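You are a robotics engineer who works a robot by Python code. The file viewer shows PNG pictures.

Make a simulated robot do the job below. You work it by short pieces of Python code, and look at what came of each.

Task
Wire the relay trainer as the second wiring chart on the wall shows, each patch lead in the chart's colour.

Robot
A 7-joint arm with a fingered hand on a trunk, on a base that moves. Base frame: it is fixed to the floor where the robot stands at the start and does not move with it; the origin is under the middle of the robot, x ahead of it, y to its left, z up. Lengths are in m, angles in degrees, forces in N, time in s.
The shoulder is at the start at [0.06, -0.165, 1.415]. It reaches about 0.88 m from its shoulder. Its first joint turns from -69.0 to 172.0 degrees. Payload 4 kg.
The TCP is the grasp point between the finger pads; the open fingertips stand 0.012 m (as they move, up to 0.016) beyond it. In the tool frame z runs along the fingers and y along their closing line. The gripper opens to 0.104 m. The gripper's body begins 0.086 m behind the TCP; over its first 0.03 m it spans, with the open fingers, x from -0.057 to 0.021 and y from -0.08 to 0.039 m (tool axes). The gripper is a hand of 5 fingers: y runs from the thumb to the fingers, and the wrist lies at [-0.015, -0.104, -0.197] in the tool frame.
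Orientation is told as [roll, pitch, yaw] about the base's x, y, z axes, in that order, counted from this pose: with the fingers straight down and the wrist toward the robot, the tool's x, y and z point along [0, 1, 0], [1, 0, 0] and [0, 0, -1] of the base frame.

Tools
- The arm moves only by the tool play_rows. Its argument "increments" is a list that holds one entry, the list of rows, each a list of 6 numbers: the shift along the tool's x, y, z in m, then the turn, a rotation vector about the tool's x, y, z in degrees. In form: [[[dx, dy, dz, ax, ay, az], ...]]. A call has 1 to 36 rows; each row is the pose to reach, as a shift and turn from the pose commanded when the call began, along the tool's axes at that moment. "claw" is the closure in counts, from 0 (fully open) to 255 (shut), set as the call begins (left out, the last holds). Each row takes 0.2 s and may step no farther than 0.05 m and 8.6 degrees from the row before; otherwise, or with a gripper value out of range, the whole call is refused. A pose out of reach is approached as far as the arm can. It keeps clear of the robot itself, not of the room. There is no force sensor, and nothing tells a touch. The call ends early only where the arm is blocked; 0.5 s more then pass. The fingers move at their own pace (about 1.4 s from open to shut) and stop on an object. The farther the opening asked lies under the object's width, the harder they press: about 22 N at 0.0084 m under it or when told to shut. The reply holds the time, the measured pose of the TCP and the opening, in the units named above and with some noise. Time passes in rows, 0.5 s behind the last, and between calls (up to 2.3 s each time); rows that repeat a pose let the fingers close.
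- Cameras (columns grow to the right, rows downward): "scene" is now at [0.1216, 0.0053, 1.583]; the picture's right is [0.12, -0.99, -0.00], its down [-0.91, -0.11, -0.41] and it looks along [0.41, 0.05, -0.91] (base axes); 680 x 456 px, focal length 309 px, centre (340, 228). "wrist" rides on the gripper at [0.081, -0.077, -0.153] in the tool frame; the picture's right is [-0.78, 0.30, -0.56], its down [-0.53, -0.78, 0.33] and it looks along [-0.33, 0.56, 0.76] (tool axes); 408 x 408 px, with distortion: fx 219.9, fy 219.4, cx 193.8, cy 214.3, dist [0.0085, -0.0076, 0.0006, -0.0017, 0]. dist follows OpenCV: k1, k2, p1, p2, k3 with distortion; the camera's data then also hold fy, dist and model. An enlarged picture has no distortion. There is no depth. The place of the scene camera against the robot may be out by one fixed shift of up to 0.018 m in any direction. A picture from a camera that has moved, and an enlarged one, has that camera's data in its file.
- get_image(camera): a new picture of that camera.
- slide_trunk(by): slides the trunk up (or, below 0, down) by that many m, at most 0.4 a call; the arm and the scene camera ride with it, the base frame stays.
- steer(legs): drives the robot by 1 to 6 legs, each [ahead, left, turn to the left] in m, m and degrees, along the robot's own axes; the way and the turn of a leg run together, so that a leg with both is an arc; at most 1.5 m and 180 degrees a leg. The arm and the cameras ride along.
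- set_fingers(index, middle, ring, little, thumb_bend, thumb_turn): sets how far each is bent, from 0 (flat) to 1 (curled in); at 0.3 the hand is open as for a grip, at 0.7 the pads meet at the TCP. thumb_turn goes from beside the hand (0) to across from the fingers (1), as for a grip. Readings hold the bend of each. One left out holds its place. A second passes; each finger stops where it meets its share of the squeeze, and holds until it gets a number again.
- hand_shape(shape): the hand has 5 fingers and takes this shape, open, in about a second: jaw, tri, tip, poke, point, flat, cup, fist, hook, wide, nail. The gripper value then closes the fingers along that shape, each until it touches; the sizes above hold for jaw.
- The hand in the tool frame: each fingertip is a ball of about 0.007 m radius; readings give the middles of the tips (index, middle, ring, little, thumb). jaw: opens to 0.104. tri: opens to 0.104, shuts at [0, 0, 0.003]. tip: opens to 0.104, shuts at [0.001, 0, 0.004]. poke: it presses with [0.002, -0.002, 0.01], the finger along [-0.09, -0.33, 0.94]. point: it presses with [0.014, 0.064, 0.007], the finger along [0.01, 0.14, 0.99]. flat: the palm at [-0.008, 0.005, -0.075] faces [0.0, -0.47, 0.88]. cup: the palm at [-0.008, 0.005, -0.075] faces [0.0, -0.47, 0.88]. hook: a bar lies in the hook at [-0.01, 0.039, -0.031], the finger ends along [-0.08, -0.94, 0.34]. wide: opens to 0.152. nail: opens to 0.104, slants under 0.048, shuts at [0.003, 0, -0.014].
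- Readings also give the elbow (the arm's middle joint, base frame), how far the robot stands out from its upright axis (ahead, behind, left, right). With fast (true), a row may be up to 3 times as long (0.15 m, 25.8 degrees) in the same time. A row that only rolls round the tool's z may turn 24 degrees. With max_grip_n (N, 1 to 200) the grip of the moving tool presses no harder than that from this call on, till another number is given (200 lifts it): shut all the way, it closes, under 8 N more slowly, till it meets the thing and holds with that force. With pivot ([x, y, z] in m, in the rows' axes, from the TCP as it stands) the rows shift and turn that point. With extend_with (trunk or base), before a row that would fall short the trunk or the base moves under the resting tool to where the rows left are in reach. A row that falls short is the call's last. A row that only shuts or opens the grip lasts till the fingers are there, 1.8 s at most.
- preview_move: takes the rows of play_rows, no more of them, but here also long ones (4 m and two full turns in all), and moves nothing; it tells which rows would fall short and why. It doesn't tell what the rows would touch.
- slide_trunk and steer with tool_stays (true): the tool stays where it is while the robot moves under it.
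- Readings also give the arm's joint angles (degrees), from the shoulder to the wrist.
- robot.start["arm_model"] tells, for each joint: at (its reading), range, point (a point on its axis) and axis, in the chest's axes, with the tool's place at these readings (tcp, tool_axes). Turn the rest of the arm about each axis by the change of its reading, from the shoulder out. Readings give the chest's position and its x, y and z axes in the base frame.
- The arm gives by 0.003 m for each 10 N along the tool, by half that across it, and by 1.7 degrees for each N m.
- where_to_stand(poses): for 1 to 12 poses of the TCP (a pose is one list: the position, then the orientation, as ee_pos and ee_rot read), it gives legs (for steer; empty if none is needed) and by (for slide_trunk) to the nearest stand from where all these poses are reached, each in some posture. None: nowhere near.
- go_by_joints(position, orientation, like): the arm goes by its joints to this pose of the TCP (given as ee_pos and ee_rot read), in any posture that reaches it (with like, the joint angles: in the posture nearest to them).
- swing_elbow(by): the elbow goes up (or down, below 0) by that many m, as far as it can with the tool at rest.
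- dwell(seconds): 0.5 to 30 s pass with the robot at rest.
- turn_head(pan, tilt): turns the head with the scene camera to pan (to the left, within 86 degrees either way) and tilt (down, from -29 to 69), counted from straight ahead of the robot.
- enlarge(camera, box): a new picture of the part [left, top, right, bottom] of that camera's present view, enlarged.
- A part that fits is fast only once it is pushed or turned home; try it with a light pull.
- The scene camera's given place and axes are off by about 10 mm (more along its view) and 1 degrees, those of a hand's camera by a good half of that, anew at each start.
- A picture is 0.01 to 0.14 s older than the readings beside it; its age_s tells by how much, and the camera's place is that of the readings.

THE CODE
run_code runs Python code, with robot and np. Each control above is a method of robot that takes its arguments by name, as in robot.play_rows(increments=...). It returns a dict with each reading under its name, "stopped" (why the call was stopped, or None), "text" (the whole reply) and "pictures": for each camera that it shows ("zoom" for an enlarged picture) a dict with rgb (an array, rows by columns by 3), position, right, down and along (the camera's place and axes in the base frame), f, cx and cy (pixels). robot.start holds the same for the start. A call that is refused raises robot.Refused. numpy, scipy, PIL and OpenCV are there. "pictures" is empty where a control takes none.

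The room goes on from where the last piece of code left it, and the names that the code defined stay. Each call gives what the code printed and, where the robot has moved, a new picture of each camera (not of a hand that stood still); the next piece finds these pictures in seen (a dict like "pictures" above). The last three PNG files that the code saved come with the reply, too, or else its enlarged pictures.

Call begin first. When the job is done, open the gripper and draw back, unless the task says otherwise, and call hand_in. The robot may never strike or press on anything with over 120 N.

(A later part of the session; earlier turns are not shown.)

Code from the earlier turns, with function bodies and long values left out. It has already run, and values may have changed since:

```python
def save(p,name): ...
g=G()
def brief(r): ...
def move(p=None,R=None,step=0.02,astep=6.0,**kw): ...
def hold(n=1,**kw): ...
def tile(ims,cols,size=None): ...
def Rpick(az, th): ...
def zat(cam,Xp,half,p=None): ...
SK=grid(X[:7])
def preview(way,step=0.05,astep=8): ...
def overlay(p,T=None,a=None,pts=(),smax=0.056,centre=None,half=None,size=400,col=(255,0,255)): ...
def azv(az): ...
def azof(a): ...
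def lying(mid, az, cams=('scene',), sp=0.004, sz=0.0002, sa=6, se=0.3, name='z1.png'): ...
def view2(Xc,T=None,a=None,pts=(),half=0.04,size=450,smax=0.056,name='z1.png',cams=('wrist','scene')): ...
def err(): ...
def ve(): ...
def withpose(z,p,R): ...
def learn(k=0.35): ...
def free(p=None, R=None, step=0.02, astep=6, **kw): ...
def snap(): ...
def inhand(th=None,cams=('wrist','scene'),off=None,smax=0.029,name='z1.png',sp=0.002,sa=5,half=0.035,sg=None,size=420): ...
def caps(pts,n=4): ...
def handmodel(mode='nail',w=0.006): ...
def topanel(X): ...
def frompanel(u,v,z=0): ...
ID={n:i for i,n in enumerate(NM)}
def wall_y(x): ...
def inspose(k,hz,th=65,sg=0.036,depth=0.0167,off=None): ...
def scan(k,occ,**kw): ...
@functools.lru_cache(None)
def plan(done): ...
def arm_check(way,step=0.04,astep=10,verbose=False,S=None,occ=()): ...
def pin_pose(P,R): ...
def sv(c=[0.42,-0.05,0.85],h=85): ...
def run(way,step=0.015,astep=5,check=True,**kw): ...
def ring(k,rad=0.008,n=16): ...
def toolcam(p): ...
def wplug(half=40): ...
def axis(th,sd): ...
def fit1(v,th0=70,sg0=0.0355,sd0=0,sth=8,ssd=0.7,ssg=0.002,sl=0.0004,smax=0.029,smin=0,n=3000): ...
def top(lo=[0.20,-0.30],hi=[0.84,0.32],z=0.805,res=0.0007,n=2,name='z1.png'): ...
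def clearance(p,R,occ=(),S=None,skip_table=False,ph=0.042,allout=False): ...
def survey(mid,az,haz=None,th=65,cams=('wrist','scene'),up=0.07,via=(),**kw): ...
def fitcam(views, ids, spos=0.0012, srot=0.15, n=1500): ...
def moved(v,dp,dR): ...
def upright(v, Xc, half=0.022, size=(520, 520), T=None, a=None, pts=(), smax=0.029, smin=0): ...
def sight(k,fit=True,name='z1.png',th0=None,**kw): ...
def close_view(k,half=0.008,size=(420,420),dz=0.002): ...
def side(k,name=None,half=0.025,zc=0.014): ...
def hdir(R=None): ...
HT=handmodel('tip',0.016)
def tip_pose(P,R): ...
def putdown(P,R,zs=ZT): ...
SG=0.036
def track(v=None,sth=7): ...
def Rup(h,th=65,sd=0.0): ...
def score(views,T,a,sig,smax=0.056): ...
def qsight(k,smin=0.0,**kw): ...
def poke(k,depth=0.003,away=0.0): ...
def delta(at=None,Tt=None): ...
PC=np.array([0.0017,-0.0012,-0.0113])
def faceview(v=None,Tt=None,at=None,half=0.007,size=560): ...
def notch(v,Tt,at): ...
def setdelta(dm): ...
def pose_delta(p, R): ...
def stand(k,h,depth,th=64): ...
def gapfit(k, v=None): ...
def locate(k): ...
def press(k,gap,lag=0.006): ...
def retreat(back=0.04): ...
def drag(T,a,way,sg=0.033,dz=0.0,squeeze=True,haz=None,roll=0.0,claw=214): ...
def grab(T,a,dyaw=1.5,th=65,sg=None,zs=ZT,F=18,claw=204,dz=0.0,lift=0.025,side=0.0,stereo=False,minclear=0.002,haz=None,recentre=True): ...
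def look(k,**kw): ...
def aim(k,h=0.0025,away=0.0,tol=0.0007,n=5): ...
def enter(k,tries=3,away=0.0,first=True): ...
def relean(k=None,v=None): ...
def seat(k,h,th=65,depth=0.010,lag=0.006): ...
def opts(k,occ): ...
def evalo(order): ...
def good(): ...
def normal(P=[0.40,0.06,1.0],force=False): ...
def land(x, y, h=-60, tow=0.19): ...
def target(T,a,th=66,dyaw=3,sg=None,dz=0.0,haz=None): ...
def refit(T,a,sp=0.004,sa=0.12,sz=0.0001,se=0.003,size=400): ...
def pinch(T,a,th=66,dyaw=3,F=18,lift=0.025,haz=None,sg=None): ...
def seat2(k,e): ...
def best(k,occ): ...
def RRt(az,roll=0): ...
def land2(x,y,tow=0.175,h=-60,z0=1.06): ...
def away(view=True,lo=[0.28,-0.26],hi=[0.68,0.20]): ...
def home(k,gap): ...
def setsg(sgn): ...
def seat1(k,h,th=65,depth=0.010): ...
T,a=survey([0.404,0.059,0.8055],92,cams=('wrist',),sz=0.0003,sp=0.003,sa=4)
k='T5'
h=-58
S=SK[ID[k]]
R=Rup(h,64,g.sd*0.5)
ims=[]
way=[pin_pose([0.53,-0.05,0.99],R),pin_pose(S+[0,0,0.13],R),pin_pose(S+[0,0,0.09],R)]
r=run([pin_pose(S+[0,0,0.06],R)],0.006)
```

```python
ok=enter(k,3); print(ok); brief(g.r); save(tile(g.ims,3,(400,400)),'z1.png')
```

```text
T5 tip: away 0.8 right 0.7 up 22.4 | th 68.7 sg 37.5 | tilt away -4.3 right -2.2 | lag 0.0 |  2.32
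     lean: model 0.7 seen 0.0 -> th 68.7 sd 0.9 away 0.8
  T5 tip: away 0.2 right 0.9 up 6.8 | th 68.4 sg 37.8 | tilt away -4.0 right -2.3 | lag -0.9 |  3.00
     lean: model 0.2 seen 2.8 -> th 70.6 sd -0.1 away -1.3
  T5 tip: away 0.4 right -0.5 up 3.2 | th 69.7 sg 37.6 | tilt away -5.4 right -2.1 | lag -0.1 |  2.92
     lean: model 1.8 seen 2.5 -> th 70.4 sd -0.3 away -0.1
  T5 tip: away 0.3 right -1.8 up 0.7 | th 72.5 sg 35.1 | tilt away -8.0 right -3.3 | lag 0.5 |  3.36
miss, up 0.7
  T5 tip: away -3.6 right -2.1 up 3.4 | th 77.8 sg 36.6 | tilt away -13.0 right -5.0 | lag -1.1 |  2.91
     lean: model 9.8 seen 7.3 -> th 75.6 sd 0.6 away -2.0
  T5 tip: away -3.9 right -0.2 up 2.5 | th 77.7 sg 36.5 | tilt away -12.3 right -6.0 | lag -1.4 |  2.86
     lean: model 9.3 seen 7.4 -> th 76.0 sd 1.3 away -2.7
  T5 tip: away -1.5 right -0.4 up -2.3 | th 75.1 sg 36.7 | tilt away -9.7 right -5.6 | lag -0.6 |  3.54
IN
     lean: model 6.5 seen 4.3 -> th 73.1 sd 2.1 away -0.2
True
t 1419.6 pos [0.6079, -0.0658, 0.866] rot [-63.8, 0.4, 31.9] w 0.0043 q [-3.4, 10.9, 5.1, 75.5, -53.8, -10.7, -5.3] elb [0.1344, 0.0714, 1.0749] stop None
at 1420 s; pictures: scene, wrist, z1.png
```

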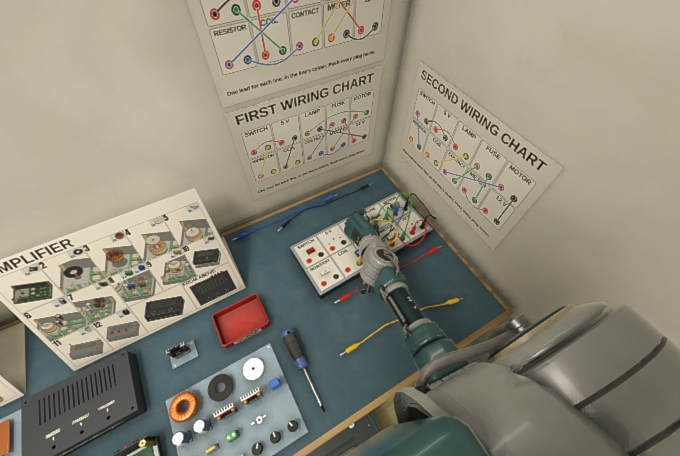

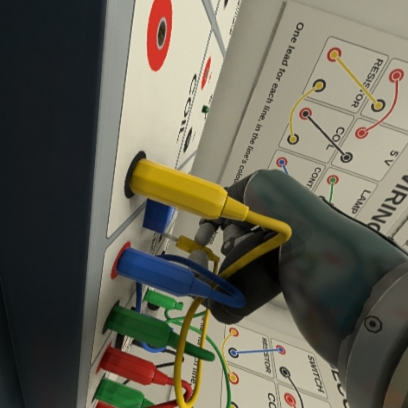

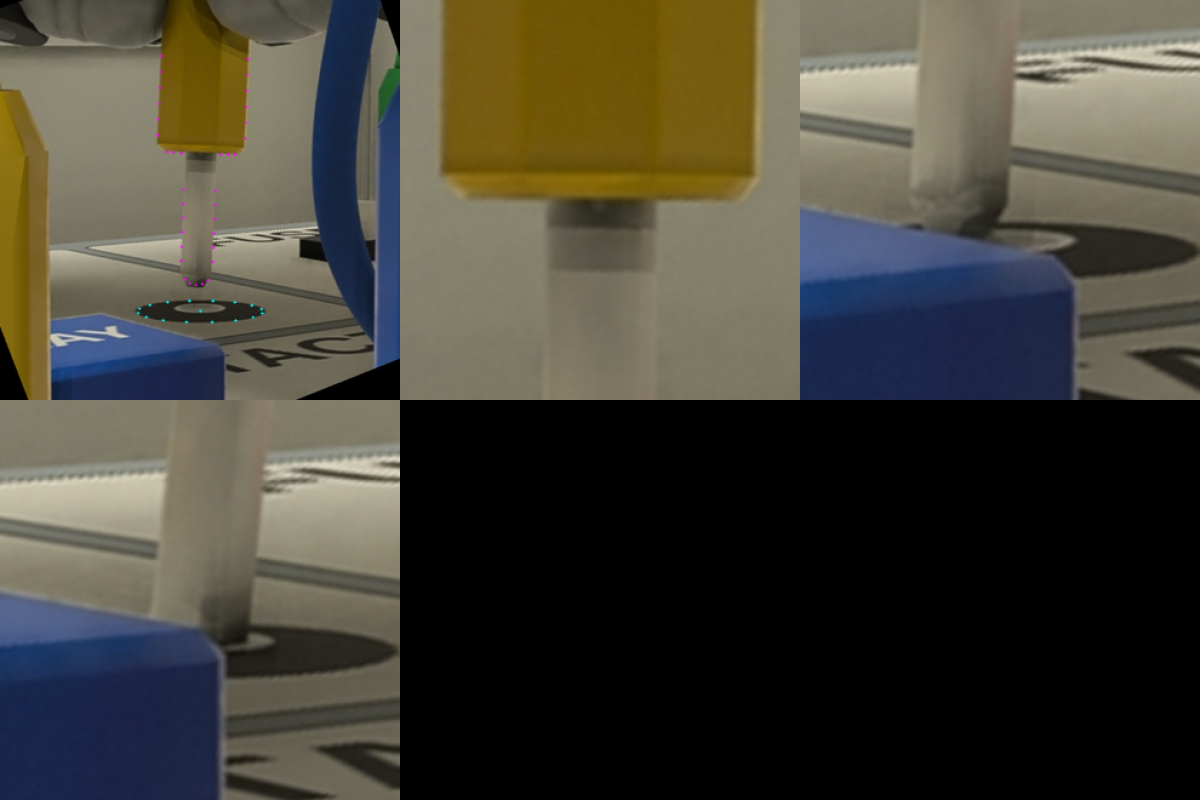

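```python
ims,e=seat1(k,h,64,0.0085); brief(g.r); save(tile(ims,2),'z1.png')
```

```text
clear [('lamp', 7, 2), ('B4', 13, 23), ('B5', 15, 19), ('B3', 22, 27)]
  T5 tip: away 0.2 right -0.3 up -3.4 | th 63.8 sg 35.1 | tilt away 0.7 right -0.4 | lag -1.2 |  3.55
  err [ 0.4 -0.5  0. ]
t 1422.8 pos [0.6061, -0.0608, 0.8578] rot [-64.3, 2.2, 32.1] w 0.0032 q [-3.2, 9.6, 5.5, 74.6, -56.0, -10.5, -5.9] elb [0.1295, 0.0799, 1.073] stop None
at 1423 s; pictures: scene, wrist, z1.png
```

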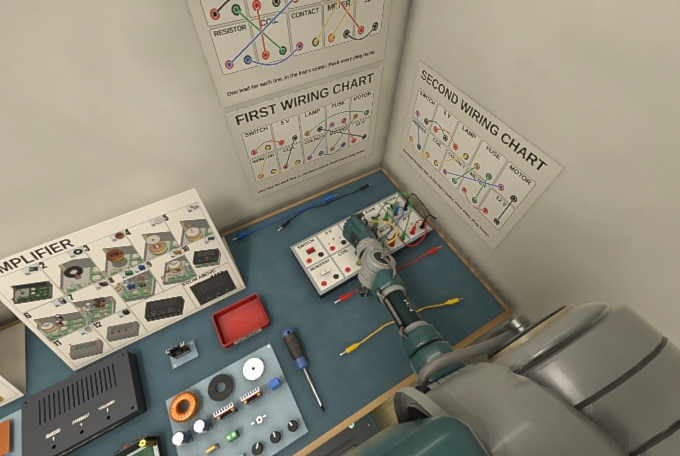

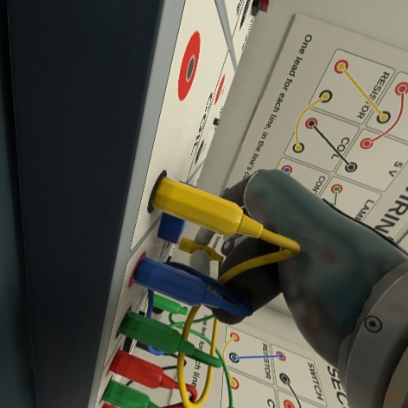

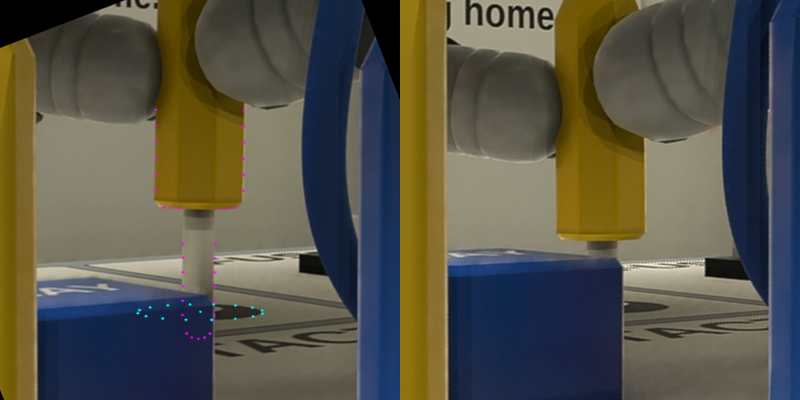

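```python
im=seat2(k,e); print(g.log); save(im,'z1.png')
```

```text
cam corr [-0.   0.4 -1.1] [ 0.06 -0.05  0.14] {'T5': 0.61, 'B2': 0.6, 'T2': 0.7, 'T3': 0.8, 'T4': 0.01}
tip-socket mm: away 0.1 right -0.7 up 3.1 | tilt of pin: away 0.7 right -0.4 | tool vs cmd [ 0.6 -1.1 -0.8] cam height 0.030
at 1426 s; pictures: scene, wrist, z1.png
```

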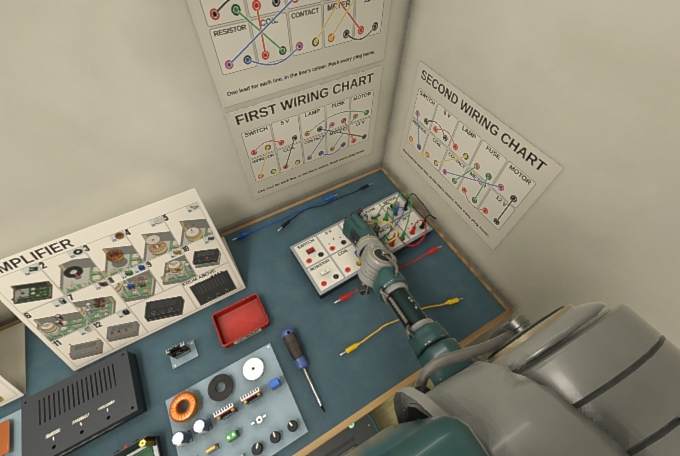

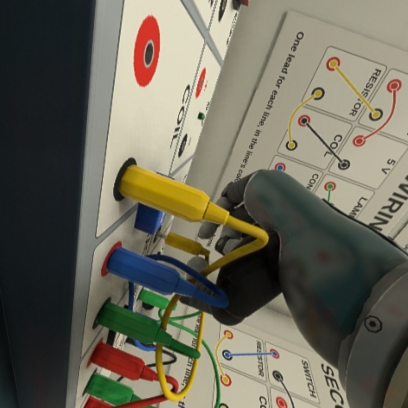

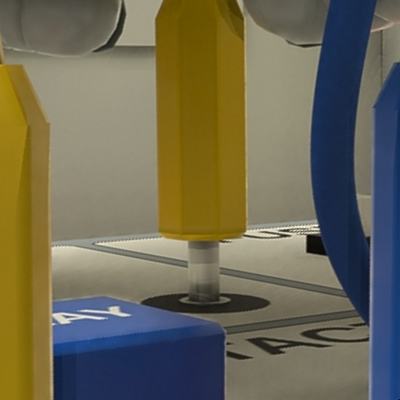

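```python
home(k,0.0081); brief(g.r)
```

```text
press start offset [-0.7 -0.7 -0.5]
  pressed (array([0.9, 0.5, 6.3]), array([-0.2, -0.5,  0.1]))
t 1438.2 pos [0.6041, -0.0591, 0.8934] rot [-64.2, 2.2, 32.1] w 0.0221 q [-5.8, 16.7, -2.1, 83.6, -44.1, -19.9, -9.3] elb [0.1168, 0.0419, 1.0844] stop None
at 1438 s; pictures: scene, wrist, z1.png
```

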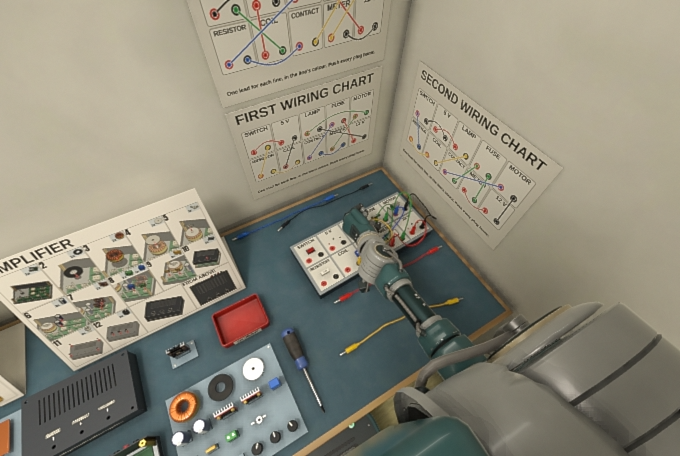

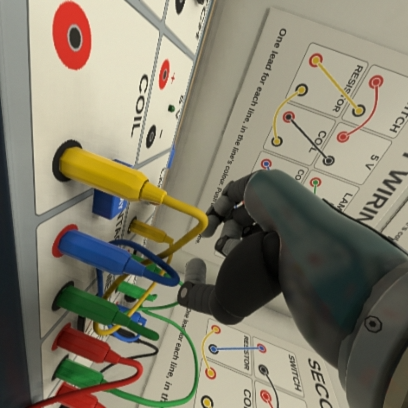

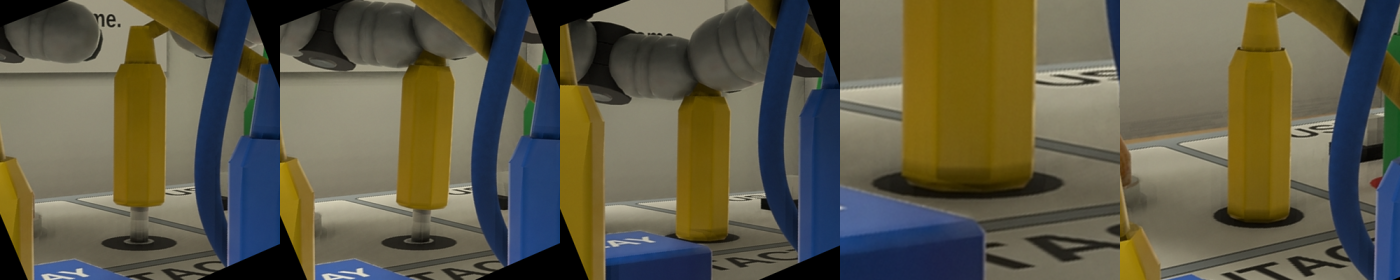

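```python
away(lo=[0.42,-0.26],hi=[0.84,0.34])
for seq in (['T4','T2','T3','T1'],['T2','T4','T3','T1'],['T3','T1','T4','T2'],['T1','T3','T4','T2'],['T4','T2','T1','T3'],['T3','T1','T2','T4']):
    occ=list(g.occ); print(seq)
    for s_ in seq:
        print('   ',s_,[tuple(float(x) for x in o) for o in opts(s_,occ)[:4]]); occ.append(s_)
```

```text
t 1445.7 pos [0.4304, -0.0359, 0.9854] rot [-10.2, -0.1, -0.1] w 0.0221 q [-26.5, 23.9, 18.0, 126.2, 20.5, -66.2, -2.0] elb [0.012, -0.0028, 1.127] stop None
t 1447.8 pos [0.3396, -0.108, 0.9652] rot [14.9, -0.1, 0.2] w 0.0221 q [-43.8, 30.1, 39.4, 109.4, 75.2, -56.6, -26.0] elb [-0.0566, -0.0435, 1.1935] stop None
['T4', 'T2', 'T3', 'T1']
    T4 [(0.1, -70.0, 8.0, 53.0, 12.0), (0.1, -65.0, 10.0, 41.0, 8.0), (0.1, -60.0, 12.0, 27.0, 4.0), (0.6, -55.0, 12.0, 13.0, 0.0)]
    T2 [(0.0, -55.0, 14.0, 94.0, 36.0), (0.1, -70.0, 17.0, 92.0, 45.0), (0.1, -65.0, 15.0, 93.0, 42.0), (0.1, -60.0, 15.0, 94.0, 39.0)]
    T3 [(0.5, -70.0, 7.0, 23.0, 4.0), (0.8, -65.0, 7.0, 25.0, 1.0), (1.5, -80.0, 9.0, 17.0, -2.0), (1.5, -60.0, 7.0, 28.0, -2.0)]
    T1 [(0.0, -55.0, 8.0, 99.0, 26.0), (0.1, -50.0, 8.0, 99.0, 25.0), (0.1, -45.0, 9.0, 99.0, 23.0), (0.1, -40.0, 9.0, 99.0, 21.0)]
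['T2', 'T4', 'T3', 'T1']
    T2 [(0.0, -55.0, 14.0, 94.0, 36.0), (0.1, -70.0, 17.0, 92.0, 45.0), (0.1, -65.0, 15.0, 93.0, 42.0), (0.1, -60.0, 15.0, 94.0, 39.0)]
    T4 [(2.0, -35.0, 9.0, 23.0, -4.0), (2.9, -30.0, 8.0, 11.0, -7.0), (3.5, -40.0, 7.0, 9.0, -7.0), (12.1, -70.0, 5.0, 53.0, -15.0)]
    T3 [(0.5, -70.0, 7.0, 23.0, 4.0), (0.8, -65.0, 7.0, 25.0, 1.0), (1.5, -80.0, 9.0, 17.0, -2.0), (1.5, -60.0, 7.0, 28.0, -2.0)]
    T1 [(0.0, -55.0, 8.0, 99.0, 26.0), (0.1, -50.0, 8.0, 99.0, 25.0), (0.1, -45.0, 9.0, 99.0, 23.0), (0.1, -40.0, 9.0, 99.0, 21.0)]
['T3', 'T1', 'T4', 'T2']
    T3 [(0.1, -55.0, 8.0, 61.0, 10.0), (0.1, -50.0, 8.0, 53.0, 8.0), (0.1, -45.0, 9.0, 44.0, 5.0), (0.2, -80.0, 9.0, 81.0, 28.0)]
    T1 [(0.0, -55.0, 8.0, 99.0, 61.0), (0.1, -50.0, 8.0, 99.0, 58.0), (0.1, -45.0, 9.0, 99.0, 55.0), (0.1, -40.0, 9.0, 99.0, 52.0)]
    T4 [(0.1, -70.0, 8.0, 23.0, 4.0), (0.3, -65.0, 10.0, 25.0, 1.0), (1.2, -60.0, 9.0, 27.0, -2.0), (4.3, -55.0, 6.0, 13.0, -4.0)]
    T2 [(0.1, -70.0, 14.0, 23.0, 4.0), (0.3, -65.0, 12.0, 25.0, 1.0), (0.5, -75.0, 14.0, 20.0, 1.0), (1.2, -60.0, 9.0, 28.0, -2.0)]
['T1', 'T3', 'T4', 'T2']
    T1 [(0.0, -55.0, 8.0, 99.0, 68.0), (0.1, -50.0, 8.0, 99.0, 65.0), (0.1, -45.0, 9.0, 99.0, 62.0), (0.1, -40.0, 9.0, 99.0, 57.0)]
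    T3 [(0.8, -40.0, 7.0, 34.0, 2.0), (1.6, -35.0, 9.0, 23.0, -3.0), (2.1, -95.0, 16.0, 26.0, -4.0), (2.1, -5.0, 13.0, 16.0, -3.0)]
    T4 [(0.1, -70.0, 8.0, 23.0, 4.0), (0.3, -65.0, 10.0, 25.0, 1.0), (1.2, -60.0, 9.0, 27.0, -2.0), (4.3, -55.0, 6.0, 13.0, -4.0)]
    T2 [(0.1, -70.0, 14.0, 23.0, 4.0), (0.3, -65.0, 12.0, 25.0, 1.0), (0.5, -75.0, 14.0, 20.0, 1.0), (1.2, -60.0, 9.0, 28.0, -2.0)]
['T4', 'T2', 'T1', 'T3']
    T4 [(0.1, -70.0, 8.0, 53.0, 12.0), (0.1, -65.0, 10.0, 41.0, 8.0), (0.1, -60.0, 12.0, 27.0, 4.0), (0.6, -55.0, 12.0, 13.0, 0.0)]
    T2 [(0.0, -55.0, 14.0, 94.0, 36.0), (0.1, -70.0, 17.0, 92.0, 45.0), (0.1, -65.0, 15.0, 93.0, 42.0), (0.1, -60.0, 15.0, 94.0, 39.0)]
    T1 [(0.0, -55.0, 8.0, 99.0, 26.0), (0.1, -50.0, 8.0, 99.0, 25.0), (0.1, -45.0, 9.0, 99.0, 23.0), (0.1, -40.0, 9.0, 99.0, 21.0)]
    T3 [(3.1, -80.0, 9.0, 17.0, -7.0), (3.4, -90.0, 13.0, 10.0, -8.0), (3.9, -85.0, 11.0, 14.0, -10.0), (4.2, -95.0, 13.0, 6.0, -5.0)]
['T3', 'T1', 'T2', 'T4']
    T3 [(0.1, -55.0, 8.0, 61.0, 10.0), (0.1, -50.0, 8.0, 53.0, 8.0), (0.1, -45.0, 9.0, 44.0, 5.0), (0.2, -80.0, 9.0, 81.0, 28.0)]
    T1 [(0.0, -55.0, 8.0, 99.0, 61.0), (0.1, -50.0, 8.0, 99.0, 58.0), (0.1, -45.0, 9.0, 99.0, 55.0), (0.1, -40.0, 9.0, 99.0, 52.0)]
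    T2 [(0.1, -70.0, 14.0, 23.0, 4.0), (0.3, -65.0, 12.0, 25.0, 1.0), (0.5, -75.0, 14.0, 20.0, 1.0), (1.2, -60.0, 9.0, 28.0, -2.0)]
    T4 [(12.1, -70.0, 5.0, 23.0, -15.0), (28.0, -55.0, 3.0, 13.0, -7.0), (28.6, -65.0, 3.0, 25.0, -12.0), (31.0, -60.0, 3.0, 27.0, -12.0)]
at 1448 s; pictures: scene, wrist, z1.png
```

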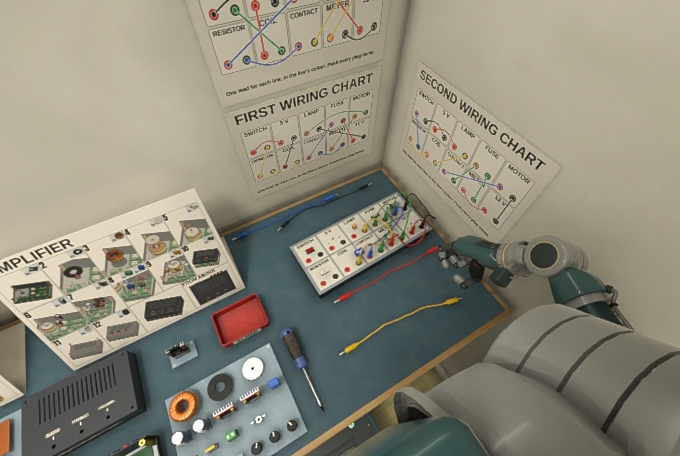

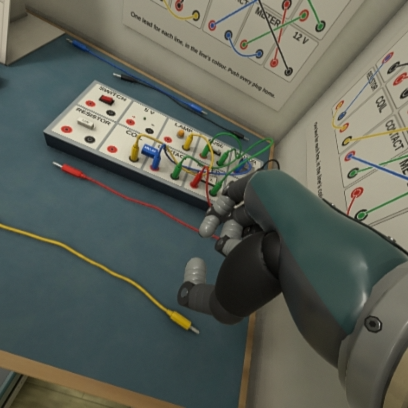

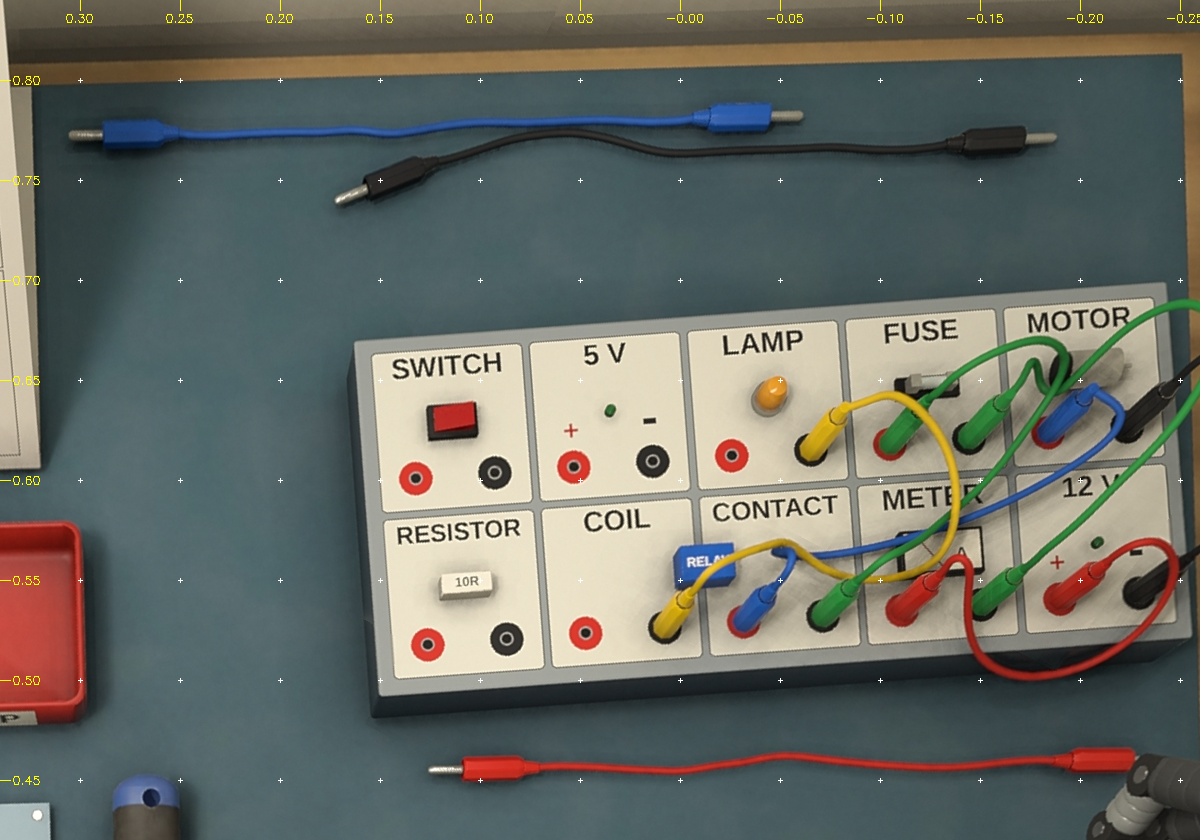

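```python
H21=handmodel(w=0.021)
for y in (0.06,0.0):
  for az in (90,110,130,150,170,190):
    row=[]
    for x in (0.41,0.425,0.44):
        for th in (66,76):
            a_=azv(az); P,R=target(np.r_[x,y,0.8055]+a_*SG,a_,th,3)
            c=clearance(*pin_pose(P,R),g.occ+['T4'],H21,True,allout=True)[0]; row.append('%s%d'%(c[0],c[1]))
    P,R=target(np.r_[0.42,y,0.8055]+a_*SG,a_,70,3)
    t=preview([pin_pose(P+[0,0,0.1],R),pin_pose(P,R)])
    print(y,az,row,t[:60].replace('\n',' '))
for xy,az in (([0.735,0.05],90),([0.745,0.05],90),([0.735,0.10],90),([0.74,0.14],105),([0.73,0.15],105),([0.72,0.16],105),([0.70,0.2],105)):
    a_=azv(az); P,R=target(np.r_[xy,0.8055]+a_*SG,a_,66,3)
    print(xy,az,clearance(*pin_pose(P,R),g.occ+['T4','T2'],H21,True,allout=True))
```

```text
0.06 90 ['box18', 'box18', 'box3', 'box3', 'box-12', 'box-12'] every row is in reach fingertips at the last pose, as now be
0.06 110 ['box17', 'box19', 'box3', 'box4', 'box-12', 'box-11'] every row is in reach fingertips at the last pose, as now be
0.06 130 ['box4', 'box10', 'box-11', 'box-1', 'box-17', 'box-16'] every row is in reach fingertips at the last pose, as now be
0.06 150 ['box-4', 'box4', 'box-12', 'box-7', 'box-24', 'box-18'] every row is in reach fingertips at the last pose, as now be
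0.06 170 ['box-4', 'box5', 'box-12', 'box-7', 'box-24', 'box-18'] every row is in reach fingertips at the last pose, as now be
0.06 190 ['box5', 'box13', 'box-9', 'box-2', 'box-20', 'box-14'] every row is in reach fingertips at the last pose, as now be
0.0 90 ['box22', 'box22', 'box7', 'box7', 'box-8', 'box-8'] every row is in reach fingertips at the last pose, as now be
0.0 110 ['box21', 'box23', 'box7', 'box8', 'box-8', 'box-7'] every row is in reach fingertips at the last pose, as now be
0.0 130 ['box8', 'box14', 'box-7', 'box2', 'box-13', 'box-11'] every row is in reach fingertips at the last pose, as now be
0.0 150 ['box0', 'box8', 'box-12', 'box-3', 'box-20', 'box-18'] every row is in reach fingertips at the last pose, as now be
0.0 170 ['box1', 'box9', 'box-12', 'box-2', 'box-20', 'box-17'] every row is in reach fingertips at the last pose, as now be
0.0 190 ['box9', 'box17', 'box-5', 'box3', 'box-16', 'box-11'] every row is in reach fingertips at the last pose, as now be
[0.735, 0.05] 90 [('box', 11, 19), ('back', 20, 7), ('T5', 37, 69), ('T4', 42, 69)]
[0.745, 0.05] 90 [('back', 10, 7), ('box', 21, 19), ('T5', 41, 69), ('T4', 46, 69)]
[0.735, 0.1] 90 [('box', 15, 19), ('back', 19, 7), ('T4', 39, 69), ('T5', 52, 69)]
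[0.74, 0.14] 105 [('back', 10, 46), ('box', 28, 19), ('switch', 58, 19), ('T4', 61, 69)]
[0.73, 0.15] 105 [('box', 19, 19), ('back', 20, 46), ('switch', 49, 19), ('T2', 56, 69)]
[0.72, 0.16] 105 [('box', 10, 19), ('back', 29, 46), ('switch', 40, 19), ('T2', 48, 69)]
[0.7, 0.2] 105 [('box', -5, 19), ('switch', 35, 19), ('T2', 39, 69), ('back', 48, 46)]
at 1448 s; pictures: scene, wrist
```

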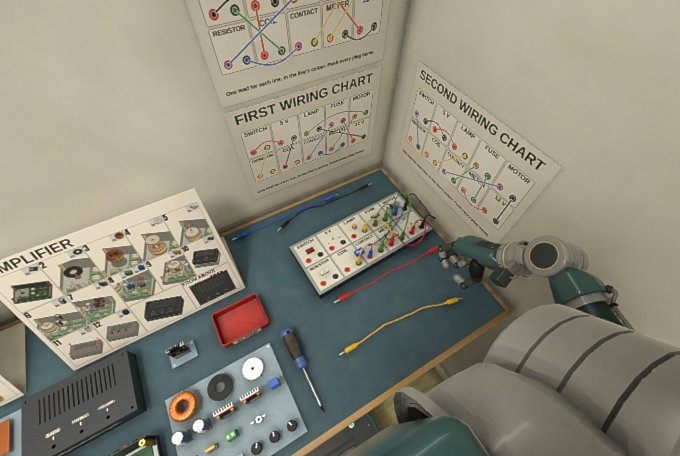

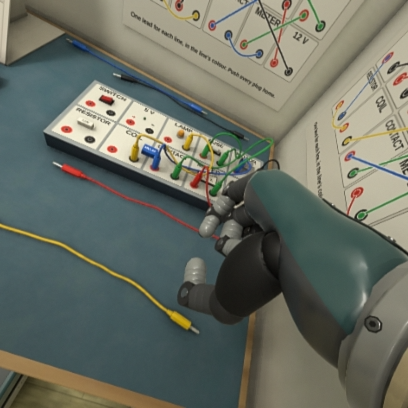

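```python
for roll in (-15,-25,-35):
    print('fork',roll,clearance(*tip_pose([0.456,0.072,0.8115],RRt(90,roll)),g.occ,HT,True,allout=True)[:2])
for th in (90,80,70,60):
    for x in (0.470,0.473):
        R=Rpick(4,th); print('push',th,x,clearance(*tip_pose([x,0.093,0.8098],R),g.occ,HT,False,allout=True)[:3])
R=Rpick(4,72); print(preview([tip_pose([0.47,0.093,0.9],R),tip_pose([0.471,0.093,0.81],R),tip_pose([0.415,0.093,0.81],R)])[:200])
print(HT.shape, HT[:8])
```

```text
fork -15 [('box', 1, 5), ('B3', 35, 48)]
fork -25 [('box', 6, 3), ('B3', 44, 48)]
fork -35 [('box', 9, 0), ('B3', 52, 39)]
push 90 0.47 [('table', 1, 0), ('box', 3, 6), ('B3', 38, 9)]
push 90 0.473 [('box', 1, 6), ('table', 1, 0), ('B3', 36, 9)]
push 80 0.47 [('table', 1, 0), ('box', 6, 0), ('B3', 44, 9)]
push 80 0.473 [('table', 1, 0), ('box', 3, 0), ('B3', 42, 7)]
push 70 0.47 [('table', 1, 0), ('box', 6, 0), ('B3', 49, 7)]
push 70 0.473 [('table', 1, 0), ('box', 3, 0), ('B3', 46, 7)]
push 60 0.47 [('table', 1, 0), ('box', 6, 0), ('B3', 53, 7)]
push 60 0.473 [('table', 1, 0), ('box', 3, 0), ('res', 51, 12)]
every row is in reach
fingertips at the last pose, as now bent (base frame): [[0.414, 0.074, 0.828], [0.392, 0.094, 0.856], [0.373, 0.096, 0.858], [0.361, 0.096, 0.861], [0.41, 0.11, 0.828]]
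(76, 4) [[ 0.0005  0.0152  0.004   0.0085]
 [ 0.001   0.0179  0.      0.0083]
 [ 0.0015  0.0205 -0.004   0.0082]
 [ 0.002   0.0232 -0.008   0.008 ]
 [ 0.002   0.0232 -0.008   0.008 ]
 [ 0.003   0.0272 -0.0167  0.0085]
 [ 0.004   0.0312 -0.0253  0.009 ]
 [ 0.005   0.0352 -0.034   0.0095]]
at 1448 s; pictures: scene, wrist
```

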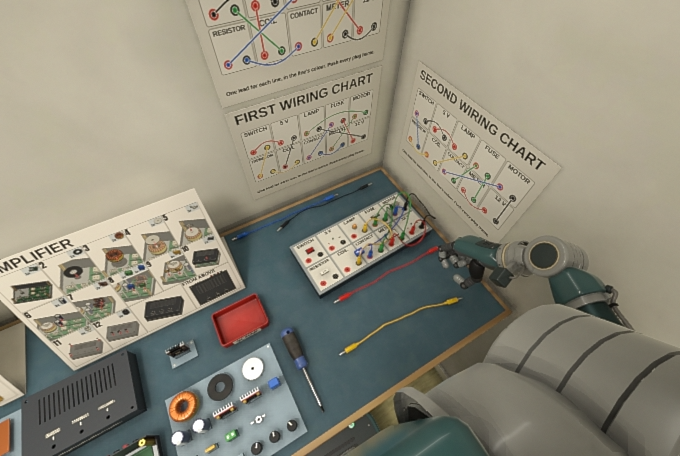

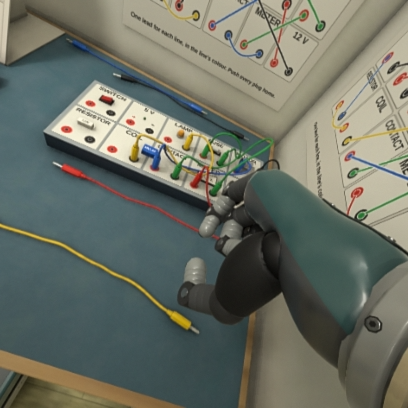

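```python
R=Rpick(4,78)
way=[tip_pose([0.42,0.02,0.96],Rpick(45,78)),tip_pose([0.46,0.093,0.89],R)]
print(arm_check(way,S=HT,occ=g.occ)); r=run(way,0.02); brief(r)
robot.hand_shape(shape='tip'); hold(4,claw=232,max_grip_n=5)
r=run([tip_pose([0.468,0.093,0.85],R)],0.01)
T,a=lying([0.456,0.095,0.8055],90,('wrist',),sz=0.0001,sp=0.003,sa=3)
```

```text
ik True q end [-13. -20.   6. 107. -52. -72.  84.] elbow-wall 0.266 worst (0.0521, 'box', 0, array([0.459, 0.092, 0.893]))
(True, np.float64(0.26628095705485727), (0.0521, 'box', 0, array([0.459, 0.092, 0.893])))
t 1452.5 pos [0.4596, 0.0922, 0.8932] rot [12.0, 0.2, -86.1] w 0.0221 q [-10.5, 6.7, -15.3, 107.1, -34.9, -92.1, 104.0] elb [0.0902, 0.1031, 1.0743] stop None
tip [0.4554 0.1251 0.8054] pinch [0.4569 0.0891 0.8055] az 92.4 el -0.1 [2.35]
at 1459 s; pictures: scene, wrist, z1.png
```

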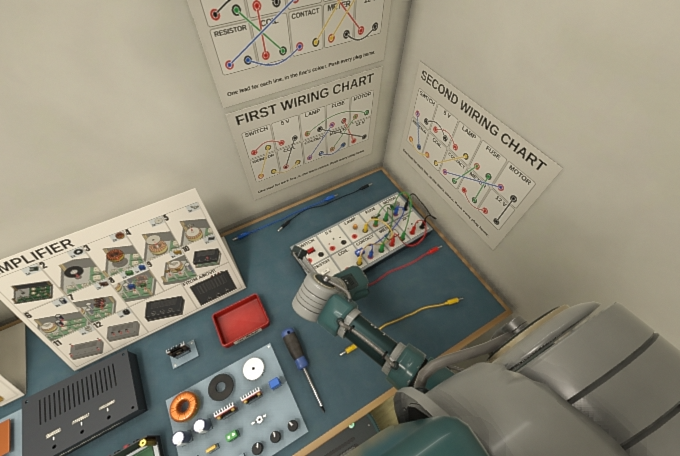

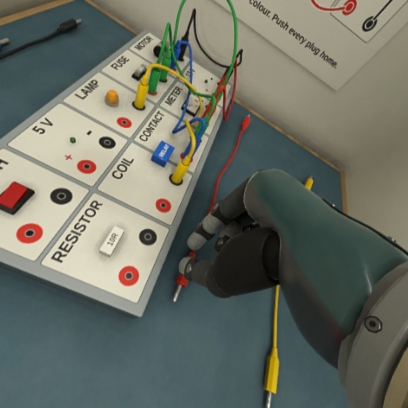

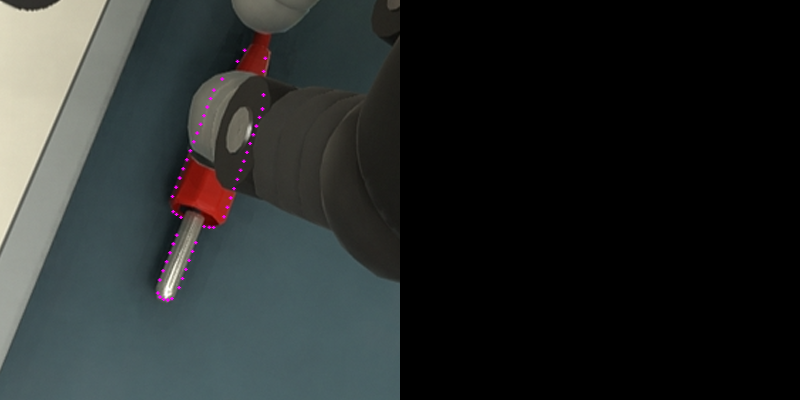

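```python
y=0.091
move(*tip_pose([0.4718,y,0.83],R),step=0.006); move(*tip_pose([0.4718,y,0.8105],R),step=0.004); hold(1); print(err())
ims=view2([0.455,0.09,0.806],name=None,size=400,half=0.05,cams=('wrist',))
move(*tip_pose([0.445,y,0.8105],R),step=0.004); hold(1); print(err()); ims+=view2([0.435,0.09,0.806],name=None,size=400,half=0.05,cams=('wrist',))
move(*tip_pose([0.414,y,0.8105],R),step=0.004); hold(1); print(err()); ims+=view2([0.405,0.09,0.806],name=None,size=400,half=0.05,cams=('wrist',))
move(*tip_pose([0.418,y,0.815],R),step=0.004); free(g.p+[0,0,0.07],step=0.012)
save(tile(ims,3),'z1.png')
```

```text
(array([-0.6, -1.4,  0. ]), array([0.2, 0.1, 0. ]))
(array([ 1. , -0. ,  1.5]), array([0.2, 0.1, 0. ]))
(array([ 0.3, -0.2,  0.3]), array([ 0.2,  0. , -0. ]))
at 1469 s; pictures: scene, wrist, z1.png
```

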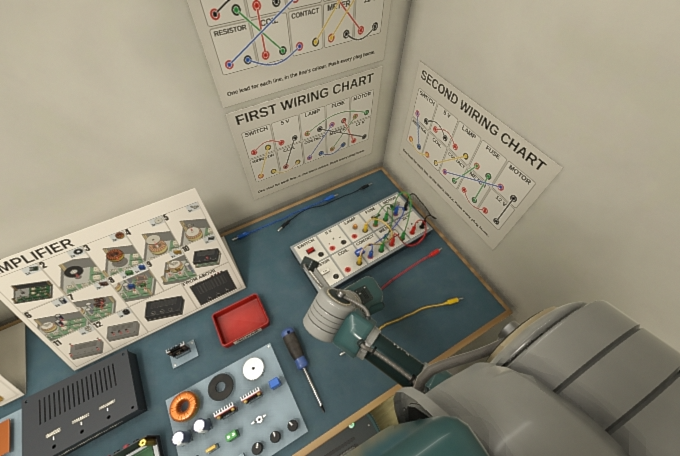

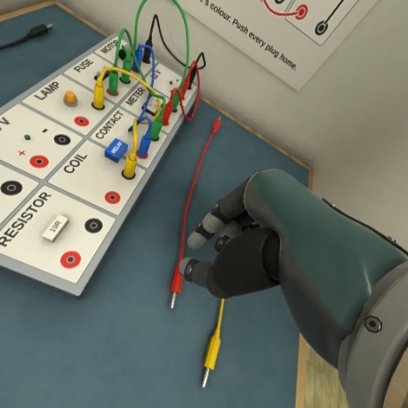

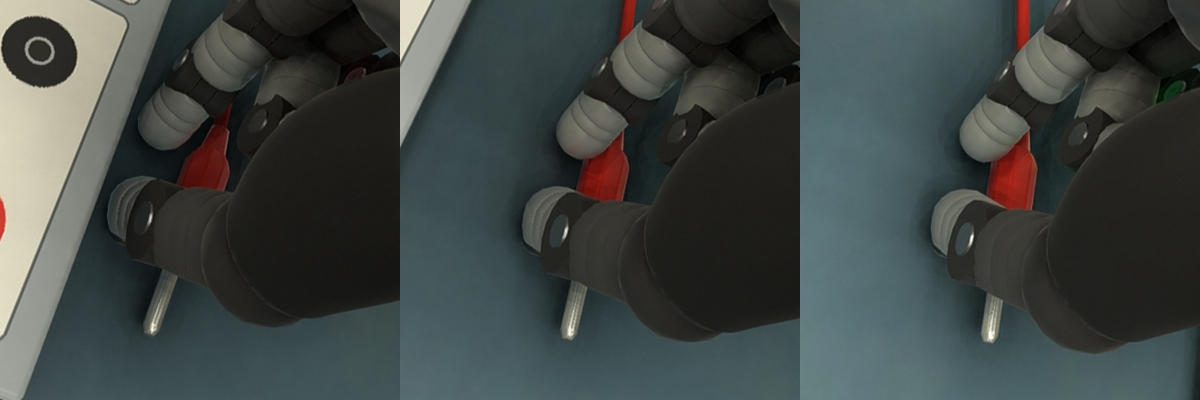

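```python
robot.hand_shape(shape='nail'); hold(4,claw=204,max_grip_n=5)
r=run([pin_pose([0.40,0.05,0.93],Rpick(50,72))],0.02)
T,a=survey([0.402,0.095,0.8055],98,cams=('wrist',),sz=0.0001,sp=0.005,sa=6)
print(g.r['joint angles'])
```

```text
ik True q end [-12.  69. -46. 100.  -3.  -0.  86.] elbow-wall 0.111 worst (0.0663, 'table', 0, array([0.384, 0.05 , 0.861]))
t 1478.0 pos [0.3855, 0.0492, 0.8615] rot [24.8, 0.1, 7.9] w 0.0202 q [-11.1, 68.9, -46.6, 100.3, -3.6, -0.6, 86.5] elb [0.1192, -0.173, 1.2742] stop None
tip [0.3945 0.1218 0.8055] pinch [0.4027 0.0868 0.8055] az 103.2 el -0.0 [4.03]
[-11.1, 68.9, -46.6, 100.3, -3.6, -0.6, 86.5]
at 1478 s; pictures: scene, wrist, z1.png
```

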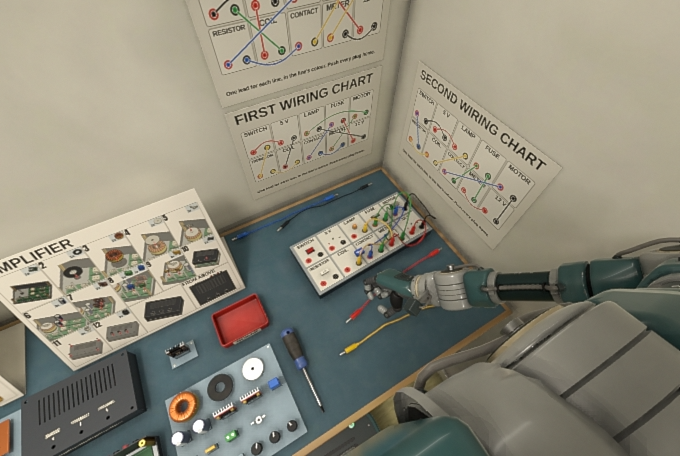

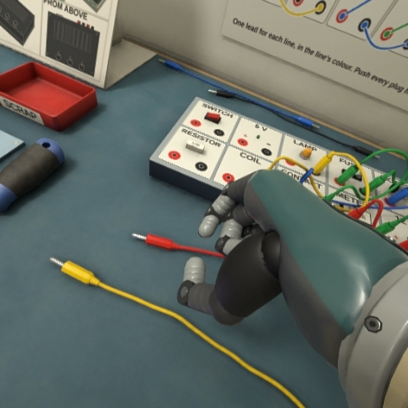

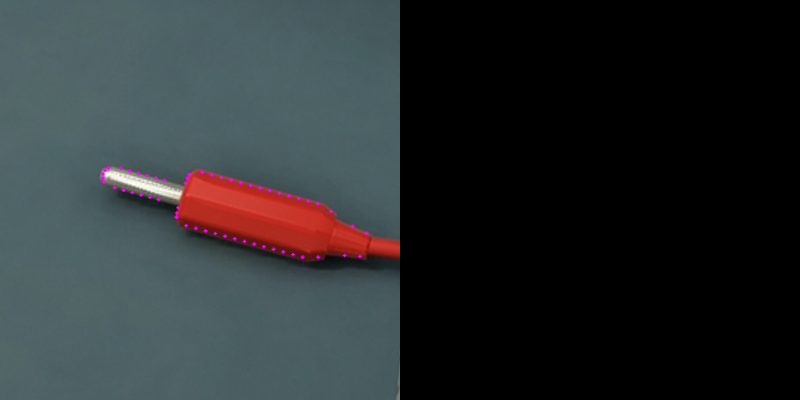

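```python
normal(force=True)
T,a=survey(T-a*0.03,azof(a),cams=('wrist',),sz=0.0001,sp=0.003,sa=3)
grab(T,a,th=66,dyaw=3,sg=0.037); print(good())
```

```text
t 1484.3 pos [0.4015, 0.059, 0.987] rot [5.1, 0.0, 0.0] w 0.0202 q [-34.4, 30.8, 9.3, 132.4, 25.6, -59.8, 16.8] elb [-0.0171, -0.0364, 1.159] stop None
ik True q end [-29.  47.  -6.  97.  87. -31. -28.] elbow-wall 0.182 worst (0.0663, 'table', 0, array([0.387, 0.046, 0.861]))
t 1486.2 pos [0.3878, 0.0442, 0.8601] rot [24.9, -0.2, 13.4] w 0.0202 q [-29.6, 42.7, -1.9, 97.3, 83.4, -35.1, -28.3] elb [0.0237, -0.0913, 1.1834] stop None
tip [0.3955 0.1226 0.8054] pinch [0.4038 0.0876 0.8055] az 103.2 el -0.1 [3.99]
clear [('box', 21, 7), ('B3', 43, 46), ('B4', 59, 46), ('res', 68, 7)]
recentre [-0.1 -0.4  0. ] az 103.9 [4.1]
down (array([0.3, 0.5, 0.7]), array([ 0.1, -0.2, -0.2]))
shut (array([1.2, 0.3, 0.3]), array([-0. , -0.3, -0.2])) 0.0074
width 0.0042 [0.0045, 0.0087, -0.0137] [0.003, -0.0132, -0.0156]
theta 66.9 side -0.9 sg 0.0380 dy 0.0000 score 4.59 tip [ 0.0367 -0.0018  0.0036]
hold: width 0.0042 tips gap 0.0219 lean seen -5.939807674380399 model -0.4
True
at 1496 s; pictures: scene, wrist, z1.png
```

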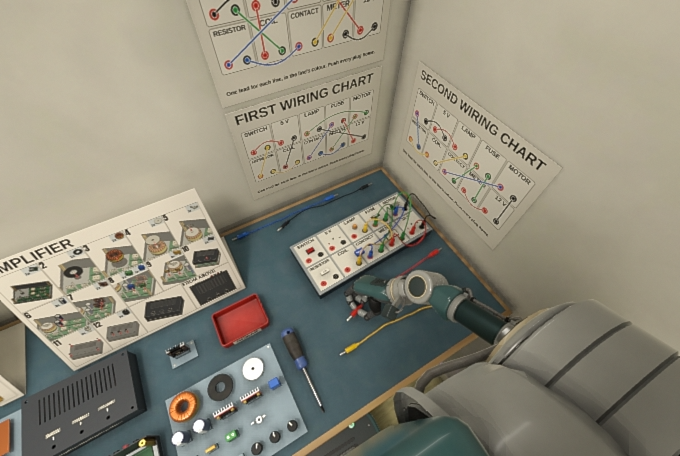

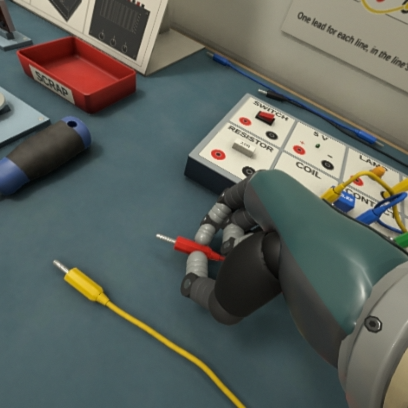

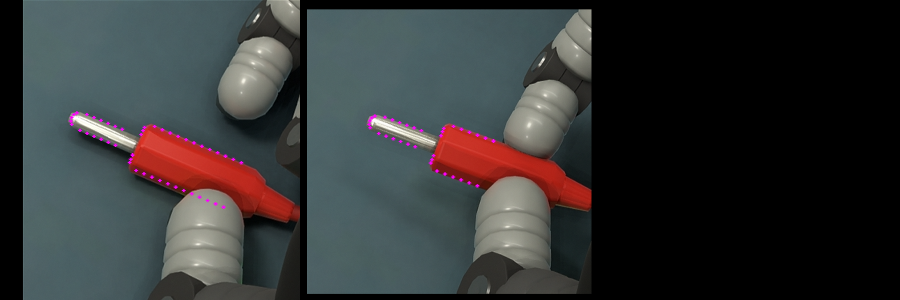

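```python
ims=[]; R=Rup(-60,65,g.sd*0.5)
way=[pin_pose([0.40,0.07,0.89],Rpick(98,74)),pin_pose([0.39,0.04,0.98],Rpick(90,100)),pin_pose([0.385,0.03,1.04],Rpick(90,118)),pin_pose([0.383,0.04,1.088],R),pin_pose([0.383,0.065,1.088],R)]
r=run(way,0.011,4); brief(r); robot.dwell(seconds=6); track(); save(zat('scene',[0.42,0.02,0.88],70),'z1.png')
land2(0.382,0.065)
```

```text
t 1504.5 pos [0.3892, 0.0525, 1.0847] rot [-64.7, -0.5, 29.8] w 0.0036 q [-41.7, 30.3, -18.7, 143.6, -55.9, -59.0, -1.6] elb [-0.051, -0.0257, 1.1778] stop None
theta 80.0 side 0.1 sg 0.0403 dy -0.0005 score 3.50 tip [ 0.0414 -0.0017 -0.0043]
t 1518.8 pos [0.3899, -0.1227, 0.9071] rot [-65.4, -0.4, 30.0] w 0.0036 q [-42.3, 38.6, -5.1, 102.1, -79.6, -34.3, 50.5] elb [-0.0313, -0.0753, 1.2001] stop None
theta 82.3 side -0.7 sg 0.0403 dy -0.0007 score 4.55 tip [ 0.0417 -0.0024 -0.0059]
at 1519 s; pictures: scene, wrist, z1.png, z2.png
```

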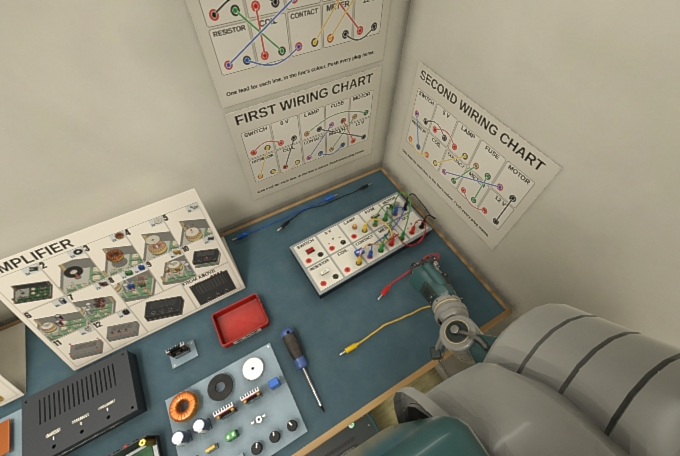

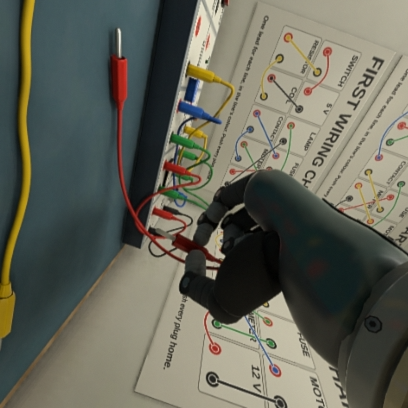

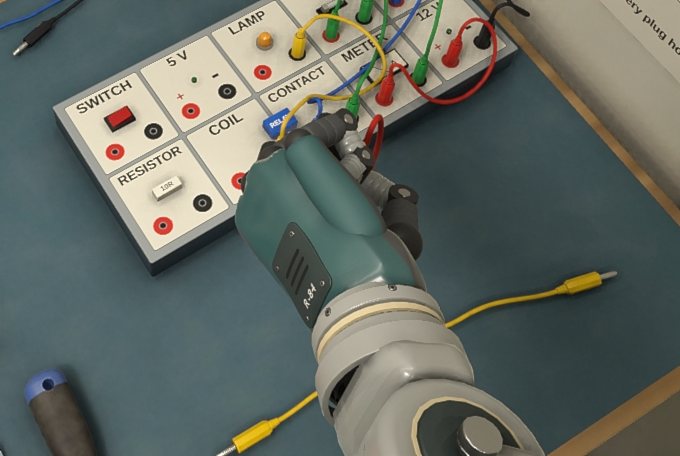

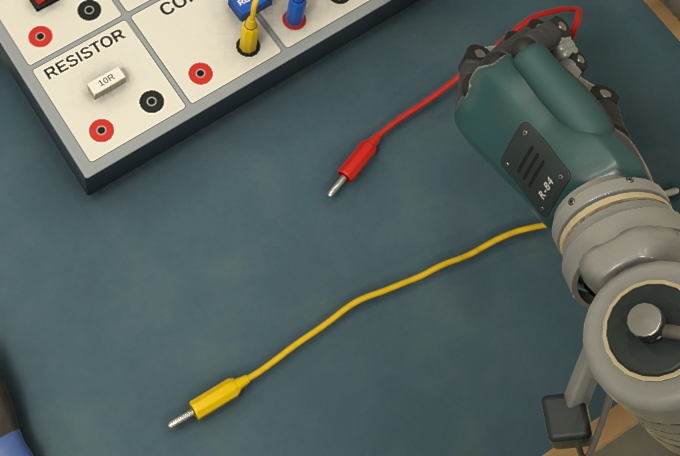

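```python
v=wplug(34); dm,ys=notch(v,g.Tt,g.at); print(dm,ys,delta(),g.sd,(g.Tt-PC)@g.at, g.r['fingertips'])
save(tile([overlay(v,g.Tt,g.at,smax=0.029,half=0.035,size=450),g.face,wplug(60)],3,(450,450)),'z1.png')
```

```text
11.22557104800834 {-2.9: np.float64(0.825), -2.6: np.float64(0.85), -0.8: np.float64(-0.325), 0: np.float64(-0.375), 0.8: np.float64(-0.325), 2.6: np.float64(0.925), 2.9: np.float64(0.85)} 12.825734516262164 -0.9088708818627316 0.040347339118609986 [[0.0047, 0.0071, -0.0135], [-0.0089, -0.0026, -0.0582], [-0.0262, -0.0041, -0.0656], [-0.0367, -0.0064, -0.0697], [0.0053, -0.0118, -0.0149]]
at 1519 s; pictures: z1.png
```

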